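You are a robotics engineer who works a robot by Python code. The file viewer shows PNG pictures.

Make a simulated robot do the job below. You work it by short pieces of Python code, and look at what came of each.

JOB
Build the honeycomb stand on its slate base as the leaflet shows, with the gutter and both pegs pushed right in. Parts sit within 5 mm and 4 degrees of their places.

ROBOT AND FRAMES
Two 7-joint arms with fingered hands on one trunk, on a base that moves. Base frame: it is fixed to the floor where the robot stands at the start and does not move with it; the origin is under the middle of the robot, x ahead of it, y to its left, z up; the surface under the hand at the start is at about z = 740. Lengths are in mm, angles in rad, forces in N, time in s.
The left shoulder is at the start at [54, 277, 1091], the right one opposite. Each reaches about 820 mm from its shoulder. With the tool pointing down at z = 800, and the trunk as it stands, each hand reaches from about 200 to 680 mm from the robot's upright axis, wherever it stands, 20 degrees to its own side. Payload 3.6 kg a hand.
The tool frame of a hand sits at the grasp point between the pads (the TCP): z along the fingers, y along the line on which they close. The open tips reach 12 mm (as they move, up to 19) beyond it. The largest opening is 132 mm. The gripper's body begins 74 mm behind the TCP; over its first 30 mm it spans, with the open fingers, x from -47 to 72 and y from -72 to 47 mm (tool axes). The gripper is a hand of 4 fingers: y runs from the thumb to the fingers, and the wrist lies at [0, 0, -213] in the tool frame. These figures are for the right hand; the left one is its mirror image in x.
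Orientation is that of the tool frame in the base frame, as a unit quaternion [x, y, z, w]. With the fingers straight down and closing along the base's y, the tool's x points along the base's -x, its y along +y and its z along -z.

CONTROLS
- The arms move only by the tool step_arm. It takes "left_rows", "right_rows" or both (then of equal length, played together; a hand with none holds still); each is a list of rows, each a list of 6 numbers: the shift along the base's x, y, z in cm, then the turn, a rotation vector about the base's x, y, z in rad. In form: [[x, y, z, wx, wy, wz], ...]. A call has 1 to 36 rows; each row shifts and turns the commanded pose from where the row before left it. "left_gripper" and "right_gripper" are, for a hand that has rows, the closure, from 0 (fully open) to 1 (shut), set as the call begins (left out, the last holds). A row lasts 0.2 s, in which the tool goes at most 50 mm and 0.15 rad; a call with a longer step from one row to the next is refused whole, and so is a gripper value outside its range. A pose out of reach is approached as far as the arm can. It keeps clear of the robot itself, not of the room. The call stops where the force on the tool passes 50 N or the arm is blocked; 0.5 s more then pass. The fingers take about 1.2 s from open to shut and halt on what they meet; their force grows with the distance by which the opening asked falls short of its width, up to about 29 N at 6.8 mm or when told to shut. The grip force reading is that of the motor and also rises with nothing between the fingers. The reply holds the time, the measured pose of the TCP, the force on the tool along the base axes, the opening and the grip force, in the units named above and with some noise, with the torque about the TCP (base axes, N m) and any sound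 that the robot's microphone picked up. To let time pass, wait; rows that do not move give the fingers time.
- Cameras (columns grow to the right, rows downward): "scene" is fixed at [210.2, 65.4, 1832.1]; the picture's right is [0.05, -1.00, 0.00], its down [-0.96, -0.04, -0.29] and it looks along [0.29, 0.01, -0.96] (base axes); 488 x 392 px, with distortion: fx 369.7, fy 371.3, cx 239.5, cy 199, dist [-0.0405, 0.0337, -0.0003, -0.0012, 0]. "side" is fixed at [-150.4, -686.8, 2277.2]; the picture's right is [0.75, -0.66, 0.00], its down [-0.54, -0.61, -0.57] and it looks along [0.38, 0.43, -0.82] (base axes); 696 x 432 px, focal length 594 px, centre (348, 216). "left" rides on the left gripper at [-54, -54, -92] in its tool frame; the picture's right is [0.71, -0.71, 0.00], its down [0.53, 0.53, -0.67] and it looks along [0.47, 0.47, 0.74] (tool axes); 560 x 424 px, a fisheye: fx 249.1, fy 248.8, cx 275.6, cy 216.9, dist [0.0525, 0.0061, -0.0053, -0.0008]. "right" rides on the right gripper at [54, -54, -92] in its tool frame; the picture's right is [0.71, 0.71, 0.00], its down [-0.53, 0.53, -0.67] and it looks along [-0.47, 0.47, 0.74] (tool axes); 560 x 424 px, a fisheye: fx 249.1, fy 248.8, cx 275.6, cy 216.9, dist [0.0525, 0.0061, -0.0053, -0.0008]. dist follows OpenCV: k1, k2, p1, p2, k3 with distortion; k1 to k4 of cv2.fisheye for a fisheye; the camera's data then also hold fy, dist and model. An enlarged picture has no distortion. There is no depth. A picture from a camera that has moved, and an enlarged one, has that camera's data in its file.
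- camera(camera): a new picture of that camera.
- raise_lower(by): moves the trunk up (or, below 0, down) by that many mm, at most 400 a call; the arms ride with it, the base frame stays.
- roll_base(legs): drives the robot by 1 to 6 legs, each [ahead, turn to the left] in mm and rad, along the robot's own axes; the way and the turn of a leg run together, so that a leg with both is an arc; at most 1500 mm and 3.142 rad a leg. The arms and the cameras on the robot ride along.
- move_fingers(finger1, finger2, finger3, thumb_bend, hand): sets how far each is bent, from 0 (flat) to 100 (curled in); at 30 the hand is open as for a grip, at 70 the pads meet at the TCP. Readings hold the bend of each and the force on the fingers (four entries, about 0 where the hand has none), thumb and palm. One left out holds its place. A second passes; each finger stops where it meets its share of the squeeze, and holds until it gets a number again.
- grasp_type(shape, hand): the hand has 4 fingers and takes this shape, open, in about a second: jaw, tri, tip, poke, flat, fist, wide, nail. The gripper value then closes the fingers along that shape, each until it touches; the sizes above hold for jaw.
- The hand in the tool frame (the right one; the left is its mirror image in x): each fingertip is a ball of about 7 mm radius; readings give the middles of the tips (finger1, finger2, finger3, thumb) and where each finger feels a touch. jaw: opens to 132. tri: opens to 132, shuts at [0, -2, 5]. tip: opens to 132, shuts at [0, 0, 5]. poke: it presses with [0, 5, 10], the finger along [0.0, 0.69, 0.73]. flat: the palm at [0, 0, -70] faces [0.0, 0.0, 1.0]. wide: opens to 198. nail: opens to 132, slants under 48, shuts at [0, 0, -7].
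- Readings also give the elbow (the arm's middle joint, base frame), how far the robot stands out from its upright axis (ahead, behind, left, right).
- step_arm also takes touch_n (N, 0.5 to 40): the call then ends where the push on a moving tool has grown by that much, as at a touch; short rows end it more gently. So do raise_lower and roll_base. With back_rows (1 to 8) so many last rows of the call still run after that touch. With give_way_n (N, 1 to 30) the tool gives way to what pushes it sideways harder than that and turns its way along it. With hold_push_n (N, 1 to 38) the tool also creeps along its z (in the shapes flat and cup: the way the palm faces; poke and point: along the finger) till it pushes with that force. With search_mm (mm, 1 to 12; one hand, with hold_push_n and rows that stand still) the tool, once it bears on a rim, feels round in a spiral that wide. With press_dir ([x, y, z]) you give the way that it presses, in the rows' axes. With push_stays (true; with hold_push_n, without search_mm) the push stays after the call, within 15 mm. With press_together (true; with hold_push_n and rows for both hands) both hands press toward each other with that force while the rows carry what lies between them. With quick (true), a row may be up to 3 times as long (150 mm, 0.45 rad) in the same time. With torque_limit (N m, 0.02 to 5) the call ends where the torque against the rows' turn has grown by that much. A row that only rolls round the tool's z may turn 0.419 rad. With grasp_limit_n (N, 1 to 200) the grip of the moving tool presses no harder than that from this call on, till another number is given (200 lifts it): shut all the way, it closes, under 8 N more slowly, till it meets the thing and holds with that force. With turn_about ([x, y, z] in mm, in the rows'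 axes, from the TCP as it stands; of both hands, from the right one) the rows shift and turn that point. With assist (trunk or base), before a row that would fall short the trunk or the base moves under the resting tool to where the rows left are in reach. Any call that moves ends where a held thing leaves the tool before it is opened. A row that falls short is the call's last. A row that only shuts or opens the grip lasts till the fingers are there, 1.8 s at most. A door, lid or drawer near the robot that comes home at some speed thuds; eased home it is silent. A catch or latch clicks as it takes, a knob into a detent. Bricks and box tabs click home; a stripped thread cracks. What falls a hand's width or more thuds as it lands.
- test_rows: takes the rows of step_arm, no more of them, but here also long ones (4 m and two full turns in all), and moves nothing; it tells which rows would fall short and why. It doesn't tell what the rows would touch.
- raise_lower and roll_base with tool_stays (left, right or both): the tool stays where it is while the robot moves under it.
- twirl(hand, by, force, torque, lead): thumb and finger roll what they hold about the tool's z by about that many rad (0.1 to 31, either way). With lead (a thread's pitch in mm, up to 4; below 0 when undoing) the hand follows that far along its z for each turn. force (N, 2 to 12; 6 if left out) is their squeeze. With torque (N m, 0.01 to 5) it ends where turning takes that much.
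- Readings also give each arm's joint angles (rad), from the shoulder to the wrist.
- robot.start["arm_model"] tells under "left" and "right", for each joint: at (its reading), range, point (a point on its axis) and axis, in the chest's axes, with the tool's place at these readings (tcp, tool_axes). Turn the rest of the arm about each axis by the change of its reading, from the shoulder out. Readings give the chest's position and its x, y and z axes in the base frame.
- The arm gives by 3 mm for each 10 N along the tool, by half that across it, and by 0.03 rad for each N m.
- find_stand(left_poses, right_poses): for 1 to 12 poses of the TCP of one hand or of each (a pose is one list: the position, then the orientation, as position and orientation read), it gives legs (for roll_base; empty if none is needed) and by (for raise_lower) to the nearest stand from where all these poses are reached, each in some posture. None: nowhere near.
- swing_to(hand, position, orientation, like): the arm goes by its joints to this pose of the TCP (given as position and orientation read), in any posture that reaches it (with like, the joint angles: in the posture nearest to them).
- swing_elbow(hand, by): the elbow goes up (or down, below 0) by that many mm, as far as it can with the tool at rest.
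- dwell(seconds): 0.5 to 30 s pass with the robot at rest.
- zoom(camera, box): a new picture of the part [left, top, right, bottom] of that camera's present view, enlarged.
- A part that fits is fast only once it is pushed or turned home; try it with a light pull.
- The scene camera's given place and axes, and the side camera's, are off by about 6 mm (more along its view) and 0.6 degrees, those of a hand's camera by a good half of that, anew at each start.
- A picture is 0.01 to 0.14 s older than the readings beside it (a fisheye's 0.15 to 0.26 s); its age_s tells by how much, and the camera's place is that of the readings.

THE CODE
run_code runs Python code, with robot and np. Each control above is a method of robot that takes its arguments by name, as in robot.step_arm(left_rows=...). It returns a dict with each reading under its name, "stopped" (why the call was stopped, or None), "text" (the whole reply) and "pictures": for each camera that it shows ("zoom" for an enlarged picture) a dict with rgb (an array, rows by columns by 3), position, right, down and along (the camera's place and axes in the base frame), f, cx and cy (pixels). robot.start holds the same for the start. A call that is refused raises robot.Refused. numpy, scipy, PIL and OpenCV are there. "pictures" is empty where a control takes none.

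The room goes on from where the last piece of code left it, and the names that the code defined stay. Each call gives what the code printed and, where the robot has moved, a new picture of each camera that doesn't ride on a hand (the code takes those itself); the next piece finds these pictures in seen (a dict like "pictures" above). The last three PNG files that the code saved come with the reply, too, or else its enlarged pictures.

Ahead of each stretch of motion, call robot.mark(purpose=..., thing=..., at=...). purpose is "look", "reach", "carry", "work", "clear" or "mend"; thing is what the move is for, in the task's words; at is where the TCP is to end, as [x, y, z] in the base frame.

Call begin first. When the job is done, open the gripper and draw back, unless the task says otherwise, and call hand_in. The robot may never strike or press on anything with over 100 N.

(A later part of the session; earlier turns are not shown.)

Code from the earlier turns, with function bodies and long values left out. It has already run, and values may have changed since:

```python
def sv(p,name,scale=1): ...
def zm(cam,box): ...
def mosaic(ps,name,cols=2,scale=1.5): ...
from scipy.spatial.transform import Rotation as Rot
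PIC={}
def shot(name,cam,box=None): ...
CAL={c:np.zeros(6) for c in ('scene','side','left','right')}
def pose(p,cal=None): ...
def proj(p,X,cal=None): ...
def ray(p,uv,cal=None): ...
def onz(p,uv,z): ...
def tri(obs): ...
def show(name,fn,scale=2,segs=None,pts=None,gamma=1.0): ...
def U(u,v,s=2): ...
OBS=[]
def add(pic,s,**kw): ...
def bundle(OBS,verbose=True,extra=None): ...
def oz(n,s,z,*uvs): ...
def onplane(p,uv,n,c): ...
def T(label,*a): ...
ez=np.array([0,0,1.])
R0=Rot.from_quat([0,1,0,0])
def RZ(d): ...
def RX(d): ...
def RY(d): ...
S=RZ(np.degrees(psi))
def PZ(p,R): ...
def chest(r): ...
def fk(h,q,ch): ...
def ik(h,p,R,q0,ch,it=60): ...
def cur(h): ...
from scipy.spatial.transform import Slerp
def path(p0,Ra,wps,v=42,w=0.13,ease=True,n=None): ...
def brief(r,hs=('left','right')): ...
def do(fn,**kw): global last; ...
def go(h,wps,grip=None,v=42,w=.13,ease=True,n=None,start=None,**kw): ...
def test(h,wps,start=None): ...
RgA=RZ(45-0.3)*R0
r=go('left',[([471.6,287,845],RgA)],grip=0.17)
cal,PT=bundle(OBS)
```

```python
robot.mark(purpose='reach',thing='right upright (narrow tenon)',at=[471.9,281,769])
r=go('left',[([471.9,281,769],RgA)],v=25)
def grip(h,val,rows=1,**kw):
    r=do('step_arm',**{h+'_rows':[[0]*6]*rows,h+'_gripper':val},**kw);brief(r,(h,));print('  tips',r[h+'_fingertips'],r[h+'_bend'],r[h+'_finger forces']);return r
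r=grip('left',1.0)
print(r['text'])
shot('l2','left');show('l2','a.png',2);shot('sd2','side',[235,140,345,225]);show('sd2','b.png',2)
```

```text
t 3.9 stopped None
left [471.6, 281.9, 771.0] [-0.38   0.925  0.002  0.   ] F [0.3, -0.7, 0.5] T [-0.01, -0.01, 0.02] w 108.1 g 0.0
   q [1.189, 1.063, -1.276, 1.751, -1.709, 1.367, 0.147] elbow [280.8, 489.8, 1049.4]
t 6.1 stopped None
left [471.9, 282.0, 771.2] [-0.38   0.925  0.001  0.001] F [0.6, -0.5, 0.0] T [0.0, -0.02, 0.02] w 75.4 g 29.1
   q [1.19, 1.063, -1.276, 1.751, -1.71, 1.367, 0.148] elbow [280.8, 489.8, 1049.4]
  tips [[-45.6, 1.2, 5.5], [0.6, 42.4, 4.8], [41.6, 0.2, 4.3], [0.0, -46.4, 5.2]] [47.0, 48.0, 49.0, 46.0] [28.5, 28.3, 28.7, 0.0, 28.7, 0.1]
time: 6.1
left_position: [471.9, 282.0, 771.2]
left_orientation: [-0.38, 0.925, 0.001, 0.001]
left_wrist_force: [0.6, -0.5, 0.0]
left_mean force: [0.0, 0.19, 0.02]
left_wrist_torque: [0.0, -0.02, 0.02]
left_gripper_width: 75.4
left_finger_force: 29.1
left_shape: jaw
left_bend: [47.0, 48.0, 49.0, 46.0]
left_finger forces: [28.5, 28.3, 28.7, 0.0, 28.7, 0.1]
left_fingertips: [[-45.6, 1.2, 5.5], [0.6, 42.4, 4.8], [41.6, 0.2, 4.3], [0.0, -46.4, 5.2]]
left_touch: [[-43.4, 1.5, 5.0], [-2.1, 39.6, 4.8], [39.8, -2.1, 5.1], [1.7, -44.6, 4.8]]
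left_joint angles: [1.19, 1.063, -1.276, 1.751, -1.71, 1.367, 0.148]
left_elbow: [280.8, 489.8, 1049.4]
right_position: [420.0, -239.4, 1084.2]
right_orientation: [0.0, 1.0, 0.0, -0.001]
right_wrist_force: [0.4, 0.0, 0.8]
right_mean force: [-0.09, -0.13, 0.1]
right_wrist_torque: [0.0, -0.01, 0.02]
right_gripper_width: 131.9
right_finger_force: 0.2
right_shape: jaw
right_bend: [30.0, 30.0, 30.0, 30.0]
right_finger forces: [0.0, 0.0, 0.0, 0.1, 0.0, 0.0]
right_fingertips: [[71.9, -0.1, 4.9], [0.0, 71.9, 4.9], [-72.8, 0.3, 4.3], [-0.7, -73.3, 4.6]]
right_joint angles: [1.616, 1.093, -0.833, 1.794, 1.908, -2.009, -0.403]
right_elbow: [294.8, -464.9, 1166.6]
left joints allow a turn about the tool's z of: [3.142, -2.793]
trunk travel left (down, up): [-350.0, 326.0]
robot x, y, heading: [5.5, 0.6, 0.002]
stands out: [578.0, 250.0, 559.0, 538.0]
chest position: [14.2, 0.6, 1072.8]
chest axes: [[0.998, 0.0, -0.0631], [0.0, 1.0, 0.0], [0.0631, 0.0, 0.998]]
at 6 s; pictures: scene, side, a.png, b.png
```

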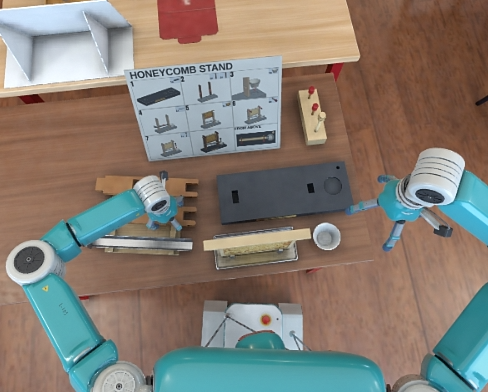

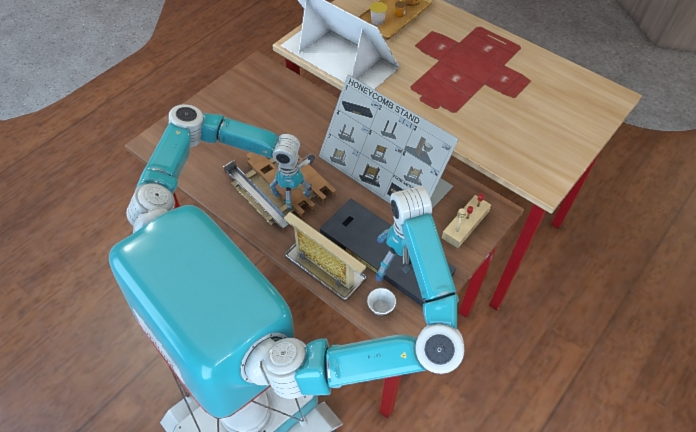

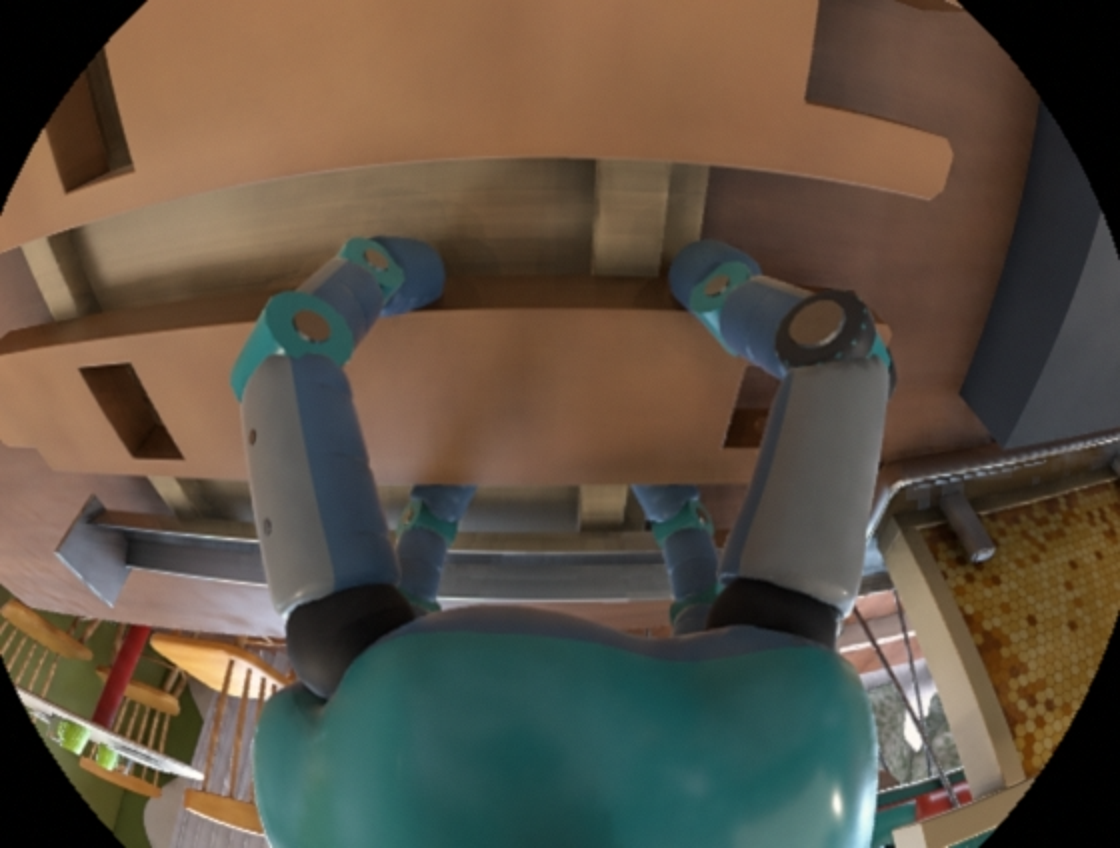

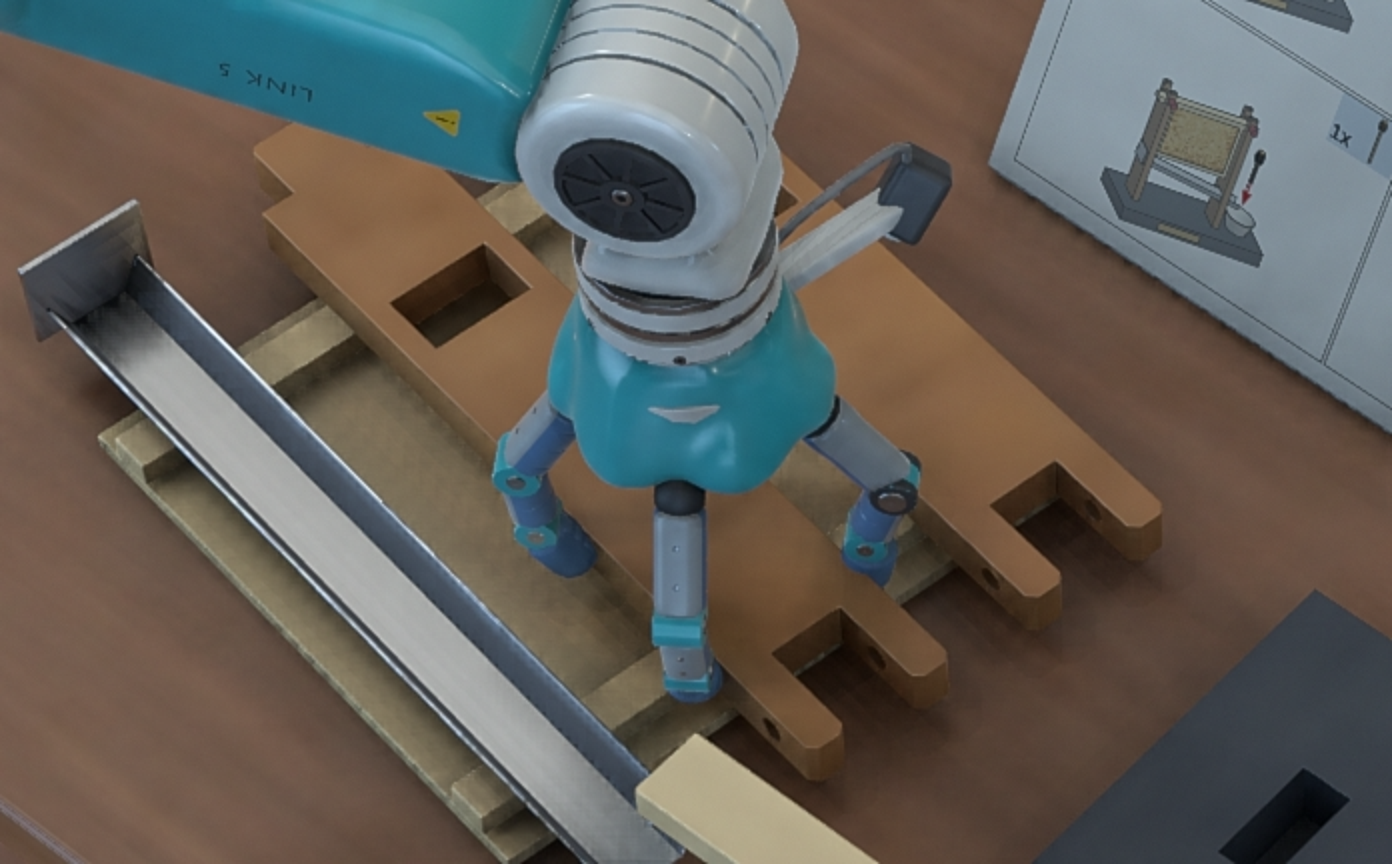

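```python
def mid(*ks): return np.mean([PT[k] for k in ks],axis=0)
ML=mid('sLBL','sLBR','sLFL','sLFR');MR=mid('sRBL','sRBR','sRFL','sRFR');print(ML,MR)
p,R=cur('left')
# board frame while lying
Rb=RZ(-0.3)*Rot.from_matrix(np.array([[1,0,0],[0,0,1],[0,-1,0]]).T); ob=np.array([474.0,482.5,765.0])
inR=R.inv()*Rb; inp=R.inv().apply(ob-p)
def tool_for(o,Rb_): 
    Rt=Rb_*inR.inv(); return np.asarray(o)-Rt.apply(inp),Rt
hov,Rh=tool_for(MR+ez*50,S);print(hov,Rh.as_quat())
sl=Slerp([0,1],Rot.concatenate([R,Rh]))
wps=[(p+[0,0,45],R),([485,240,935],sl(.3)),([535,50,1035],sl(.8)),(hov+[0,12,14],Rh),(hov,Rh)]
rows,X,Q=path(p,R,wps,v=38,w=.11)
tip=np.array([x+q.apply(inp+inR.apply([0,0,-25])) for x,q in zip(X,Q)]);print(len(rows));print(np.c_[X,tip].round())
```

```text
[535.094  85.992 770.879] [ 569.772 -139.65   770.857]
[ 567.798 -133.679 1021.365] [-0.32   0.632 -0.671 -0.22 ]
20
[[ 472.  282.  771.  474.  507.  765.]
 [ 472.  282.  783.  474.  507.  776.]
 [ 472.  282.  815.  474.  507.  808.]
 [ 473.  279.  846.  473.  503.  817.]
 [ 475.  271.  875.  474.  491.  823.]
 [ 479.  260.  902.  477.  473.  827.]
 [ 483.  247.  925.  480.  450.  828.]
 [ 487.  233.  944.  483.  425.  826.]
 [ 492.  214.  963.  488.  393.  825.]
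 [ 499.  192.  982.  494.  355.  826.]
 [ 506.  166.  999.  501.  312.  826.]
 [ 513.  138. 1013.  509.  265.  827.]
 [ 521.  109. 1025.  517.  215.  826.]
 [ 528.   78. 1033.  525.  162.  823.]
 [ 536.   47. 1035.  533.  110.  818.]
 [ 544.   13. 1035.  542.   61.  815.]
 [ 553.  -26. 1035.  552.    8.  812.]
 [ 561.  -65. 1035.  561.  -46.  811.]
 [ 567. -101. 1035.  568.  -97.  810.]
 [ 568. -127. 1032.  570. -133.  806.]
 [ 568. -134. 1021.  570. -140.  796.]]
at 6 s; pictures: none, as the robot has not moved
```

```python
robot.mark(purpose='carry',thing='right upright',at=(hov-ez*50).round(1).tolist())
r=do('step_arm',left_rows=rows);brief(r);print(r['left_fingertips'],r['left_finger forces'])
def boxat(cam,X,half,name=None):
    p=robot.camera(camera=cam)['pictures'][cam];p=dict(p);p['cam']=cam
    u,v=proj(p,X)[0];H,W=p['rgb'].shape[:2]
    hw,hh=(half,half) if cam in('left','right') else (half*W/H,half)
    u=np.clip(u,hw,W-hw);v=np.clip(v,hh,H-hh)
    return shot(name,cam,[u-hw,v-hh,u+hw,v+hh])
def board(o,Rb_,which):
    tw,w0=(14.7,57.5) if which=='A' else (19.6,85.5)
    o2=[(-tw,-25),(tw,-25),(tw,0),(27.7,0),(27.7,283),(13.4,283),(13.4,245.7),(-13.4,245.7),(-13.4,283),(-27.7,283),(-27.7,0),(-tw,0),(-tw,-25)]
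    win=[(-19,w0),(19,w0),(19,w0+24.8),(-19,w0+24.8),(-19,w0)]
    segs=[[(a,y,b) for a,b in l] for l in (o2,win) for y in(-8.3,8.3)]
    segs+=[[(a,-8.3,b),(a,8.3,b)] for a,b in o2]
    return [np.asarray(o)+Rb_.apply(s) for s in segs]
def mort(k): return [[PT['s'+k+c] for c in('FL','FR','BR','BL','FL')]]
p,R=cur('left');o=p+R.apply(inp);Rb=R*inR;print(o,(S.inv()*Rb).as_rotvec(degrees=True))
for c,h in(('right',28),('side',18),('scene',20)): boxat(c,MR+ez*25,h,'h_'+c)
sg=board(o,Rb,'A')+mort('R')
show('h_right','a.png',2,sg,gamma=.7);show('h_side','b.png',2,sg,gamma=.7);show('h_scene','c.png',2.5,sg,gamma=.7)
```

```text
t 10.6 stopped None
left [567.1, -134.5, 1021.8] [ 0.32  -0.63   0.672  0.219] F [0.1, -0.5, -2.7] T [0.01, 0.02, -0.01] w 74.8 g 28.9
   q [1.187, 0.288, -0.754, 1.215, -1.033, 0.559, -0.283] elbow [342.1, 283.5, 962.3]
right [420.1, -239.5, 1084.6] [ 0.     1.     0.    -0.001] F [-0.2, -0.3, 0.4] T [-0.01, 0.02, -0.02] w 131.9 g 0.1
   q [1.62, 1.093, -0.833, 1.792, 1.909, -2.012, -0.401] elbow [294.8, -464.9, 1166.6]
[[-45.1, 0.4, 4.9], [0.6, 42.4, 4.8], [41.6, 0.2, 4.3], [-0.4, -44.7, 5.7]] [30.9, 31.1, 31.1, 0.0, 31.4, 0.0]
[ 569.137 -141.039  821.31 ] [-0.164  0.011  0.136]
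at 11 s; pictures: scene, side, a.png, b.png, c.png
```

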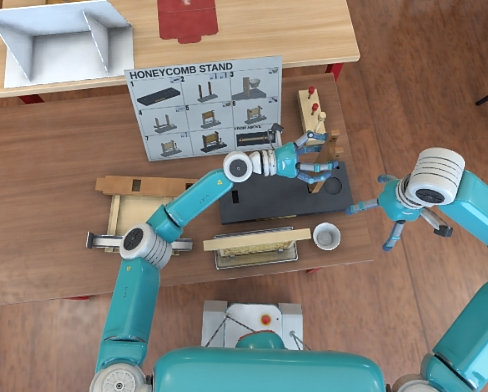

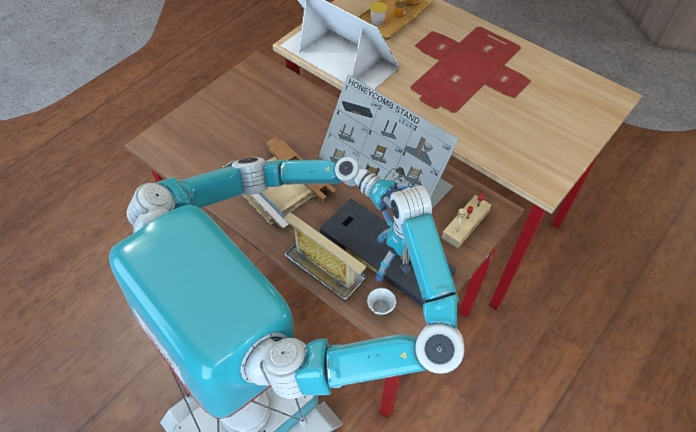

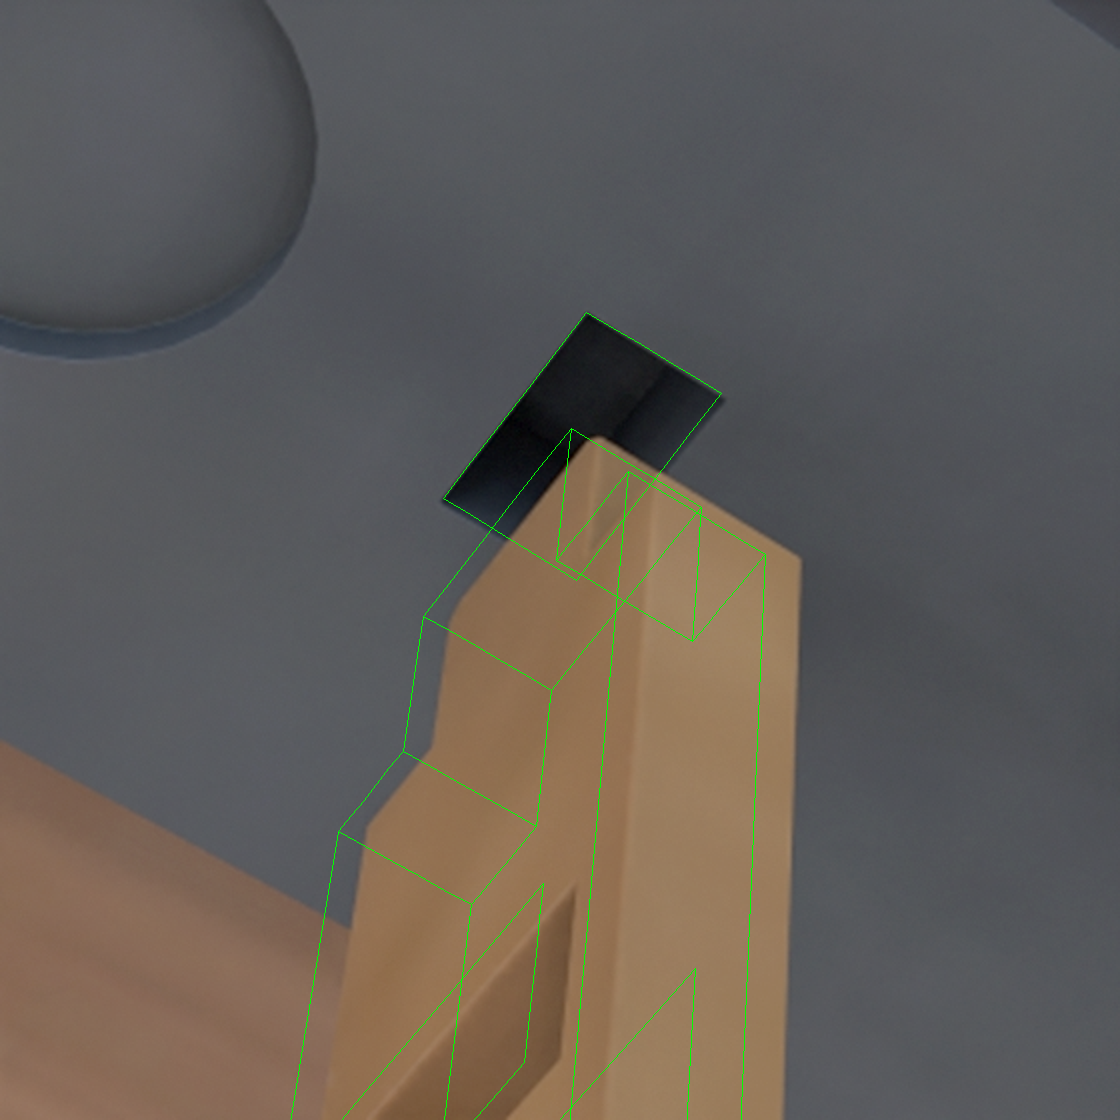

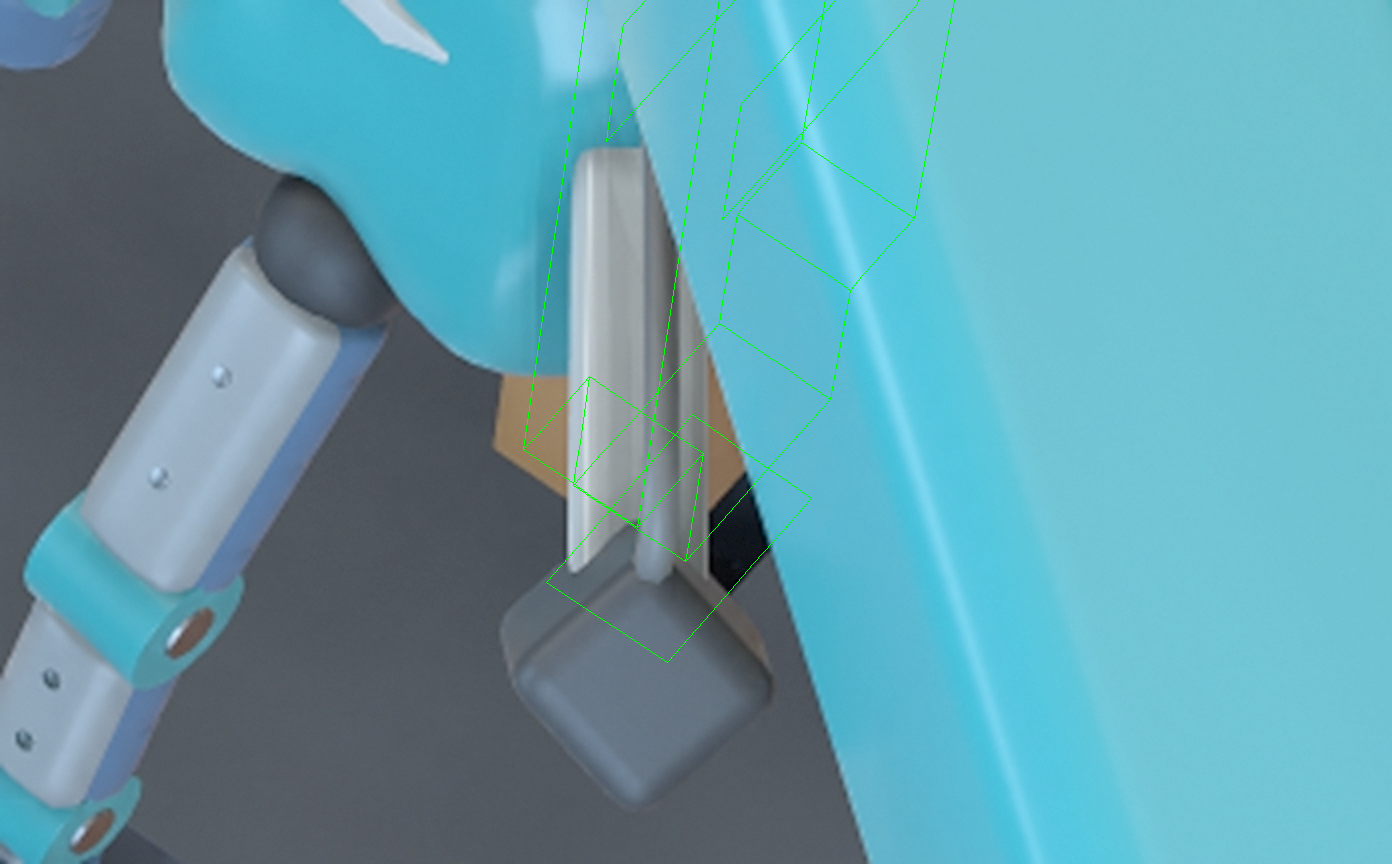

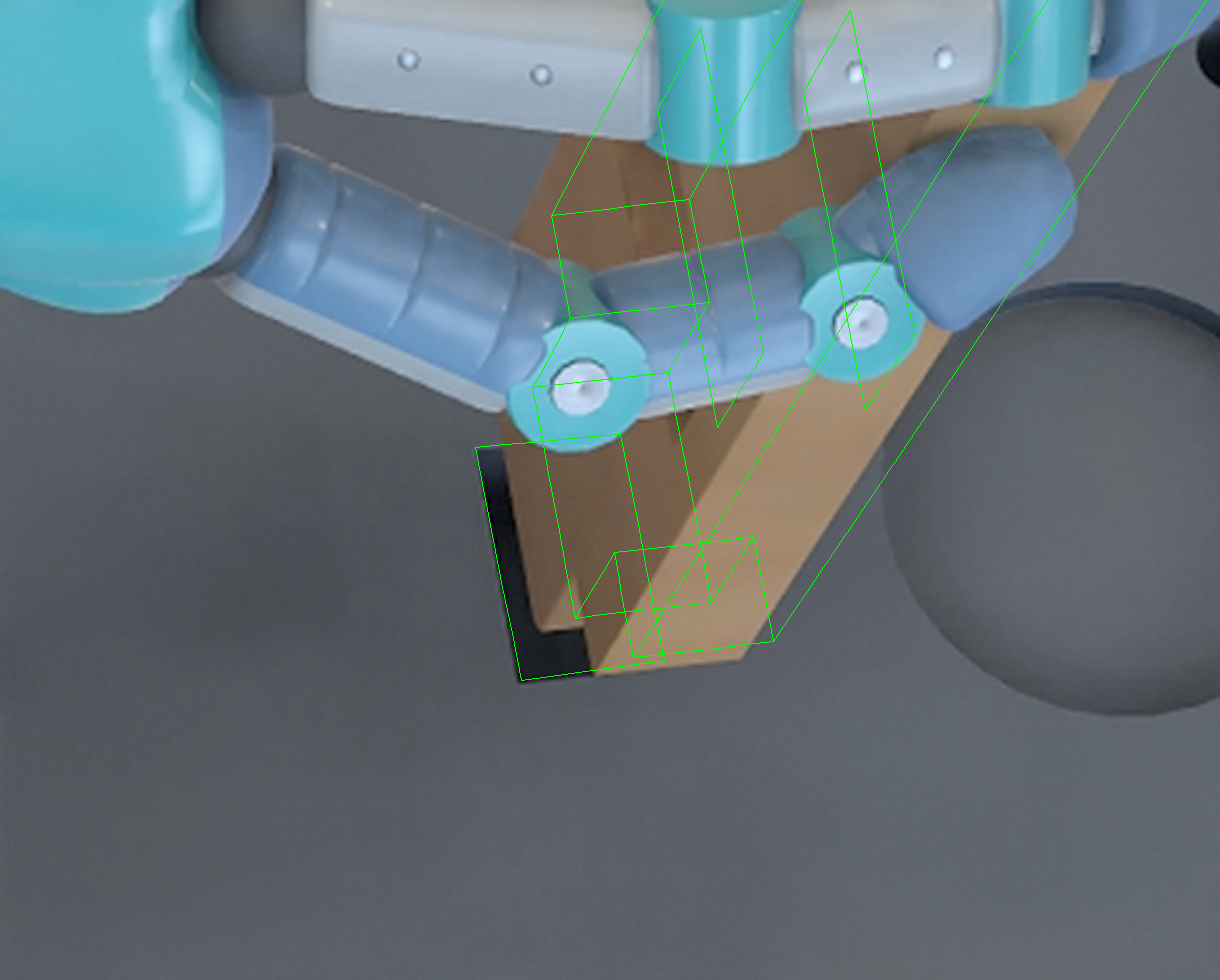

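```python
boxat('scene',o+ez*265,22,'h_sc2');boxat('side',o+ez*265,20,'h_sd2');shot('h_l','left');boxat('left',MR+ez*40,70,'h_l2');boxat('right',o+ez*140,110,'h_r2')
mosaic([show('h_sc2',None,2,sg,gamma=.7),show('h_sd2',None,2,sg,gamma=.7)],'a.png',1,1)
show('h_l2','b.png',2,sg,gamma=.7);show('h_r2','c.png',2,sg,gamma=.7)
```

```text
at 11 s; pictures: a.png, b.png, c.png
```

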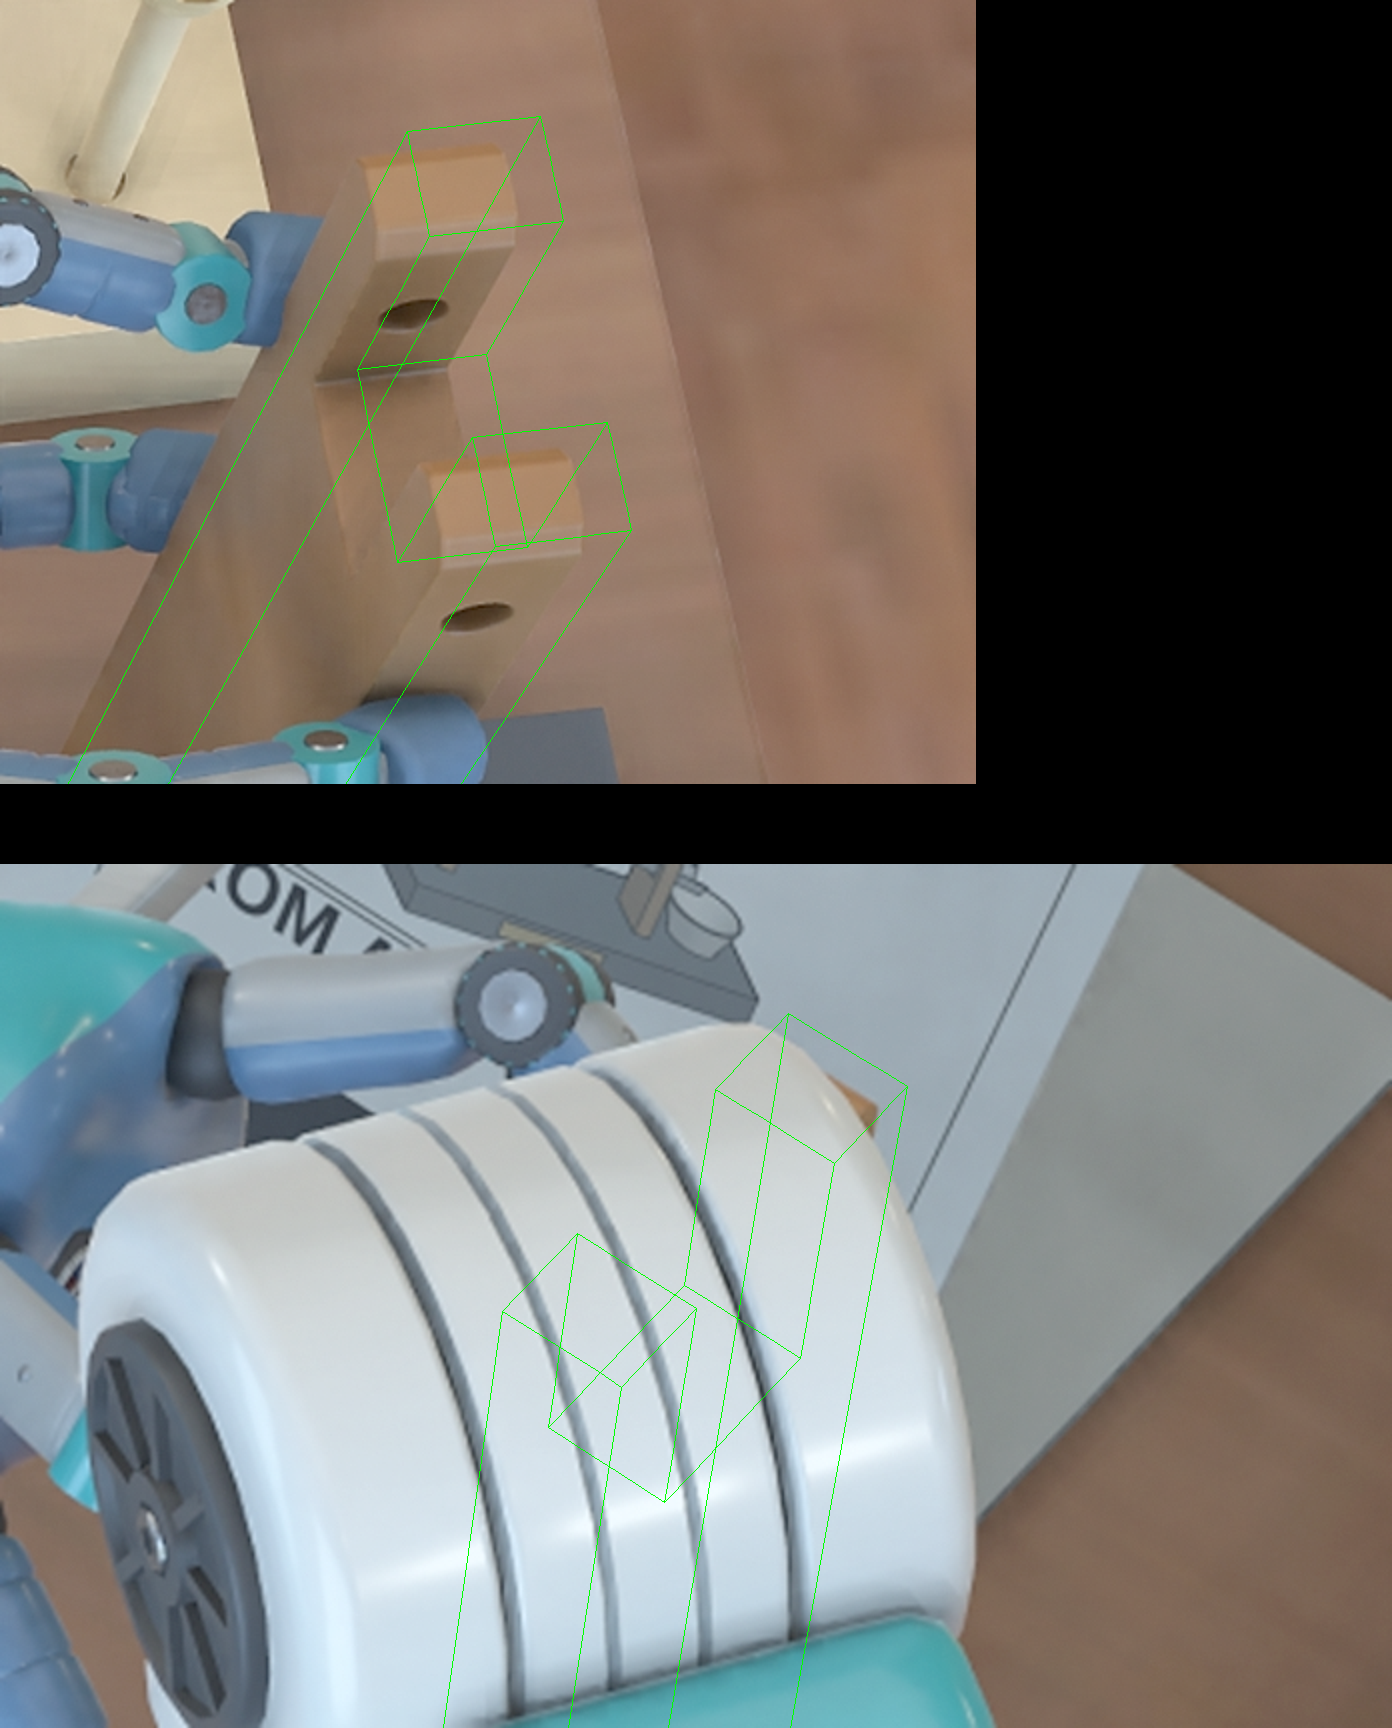

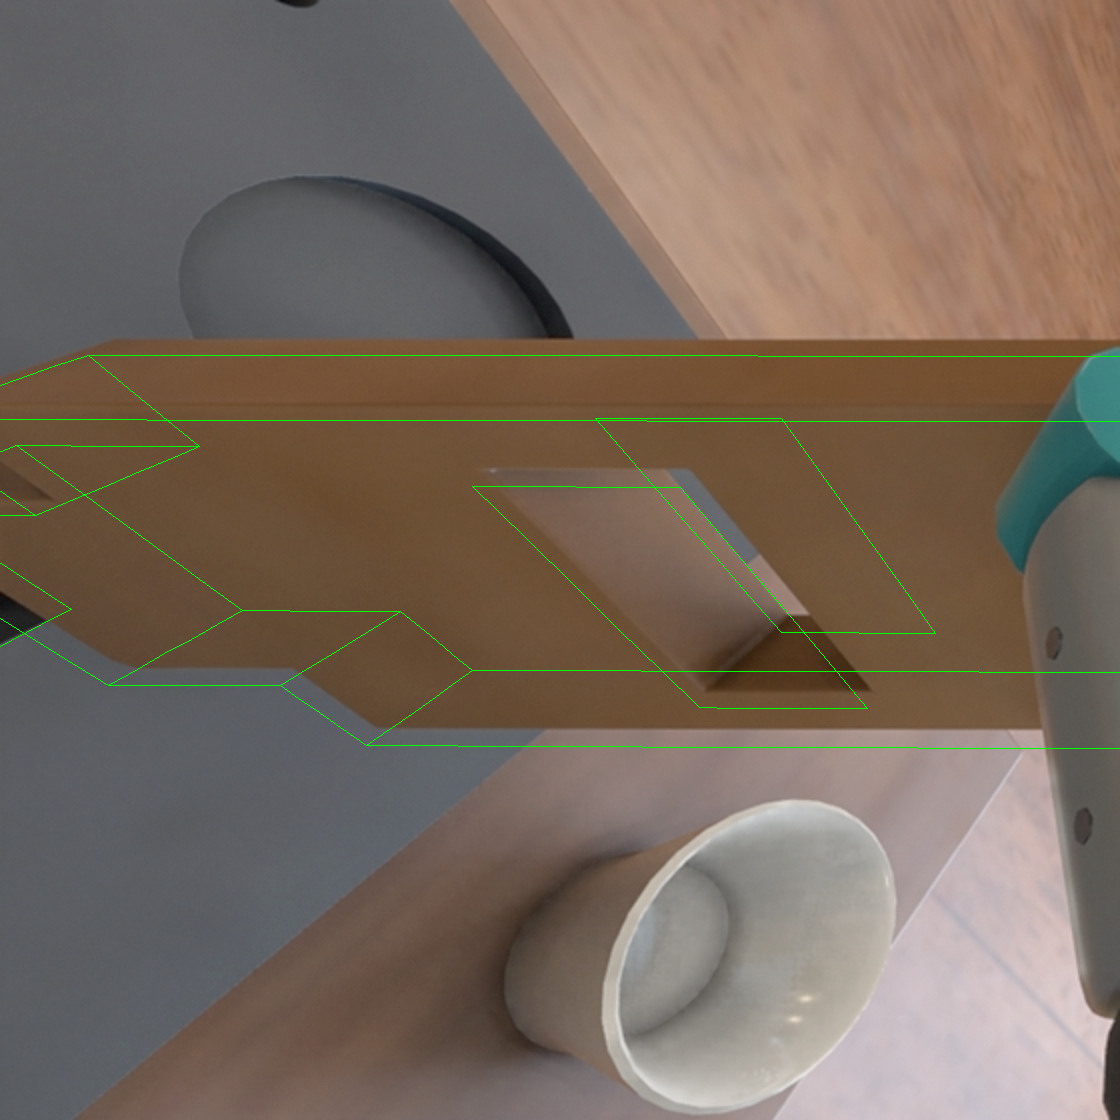

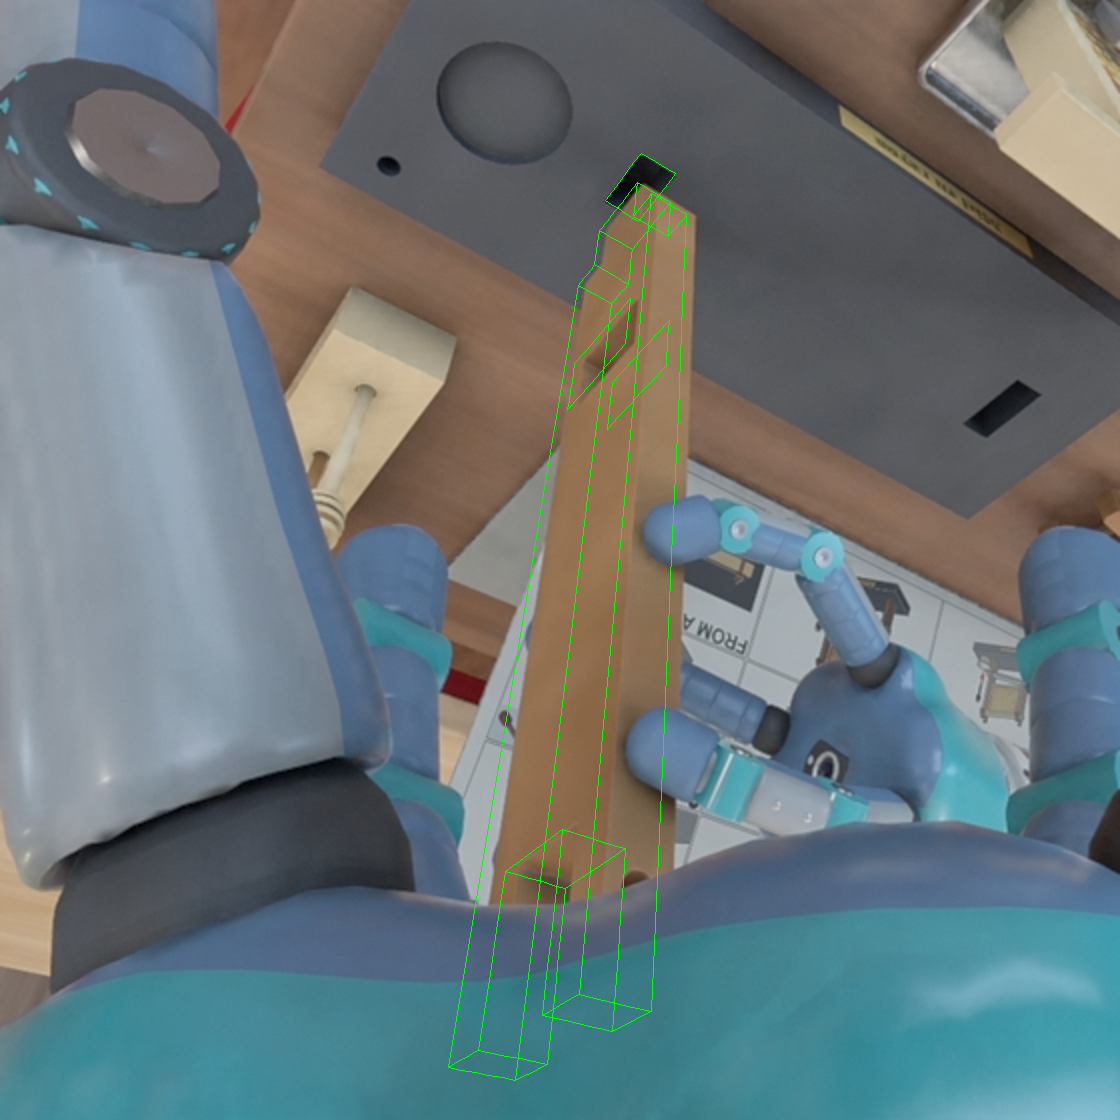

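```python
show('h_l','a.png',2,sg+[[PT['sFL'],PT['sFR'],PT['sBR'],PT['sBL'],PT['sFL']]],pts=[PT['sD']],gamma=.7)
boxat('left',(PT['sBR']+MR)/2,75,'h_l3');show('h_l3','b.png',2,pts=[PT[k] for k in('sD','sBR','sRBL','sRBR','sRFL','sRFR')],gamma=.6)
boxat('left',o+ez*250,70,'h_l4');show('h_l4','c.png',2,sg,gamma=.7)
```

```text
at 11 s; pictures: a.png, b.png, c.png
```

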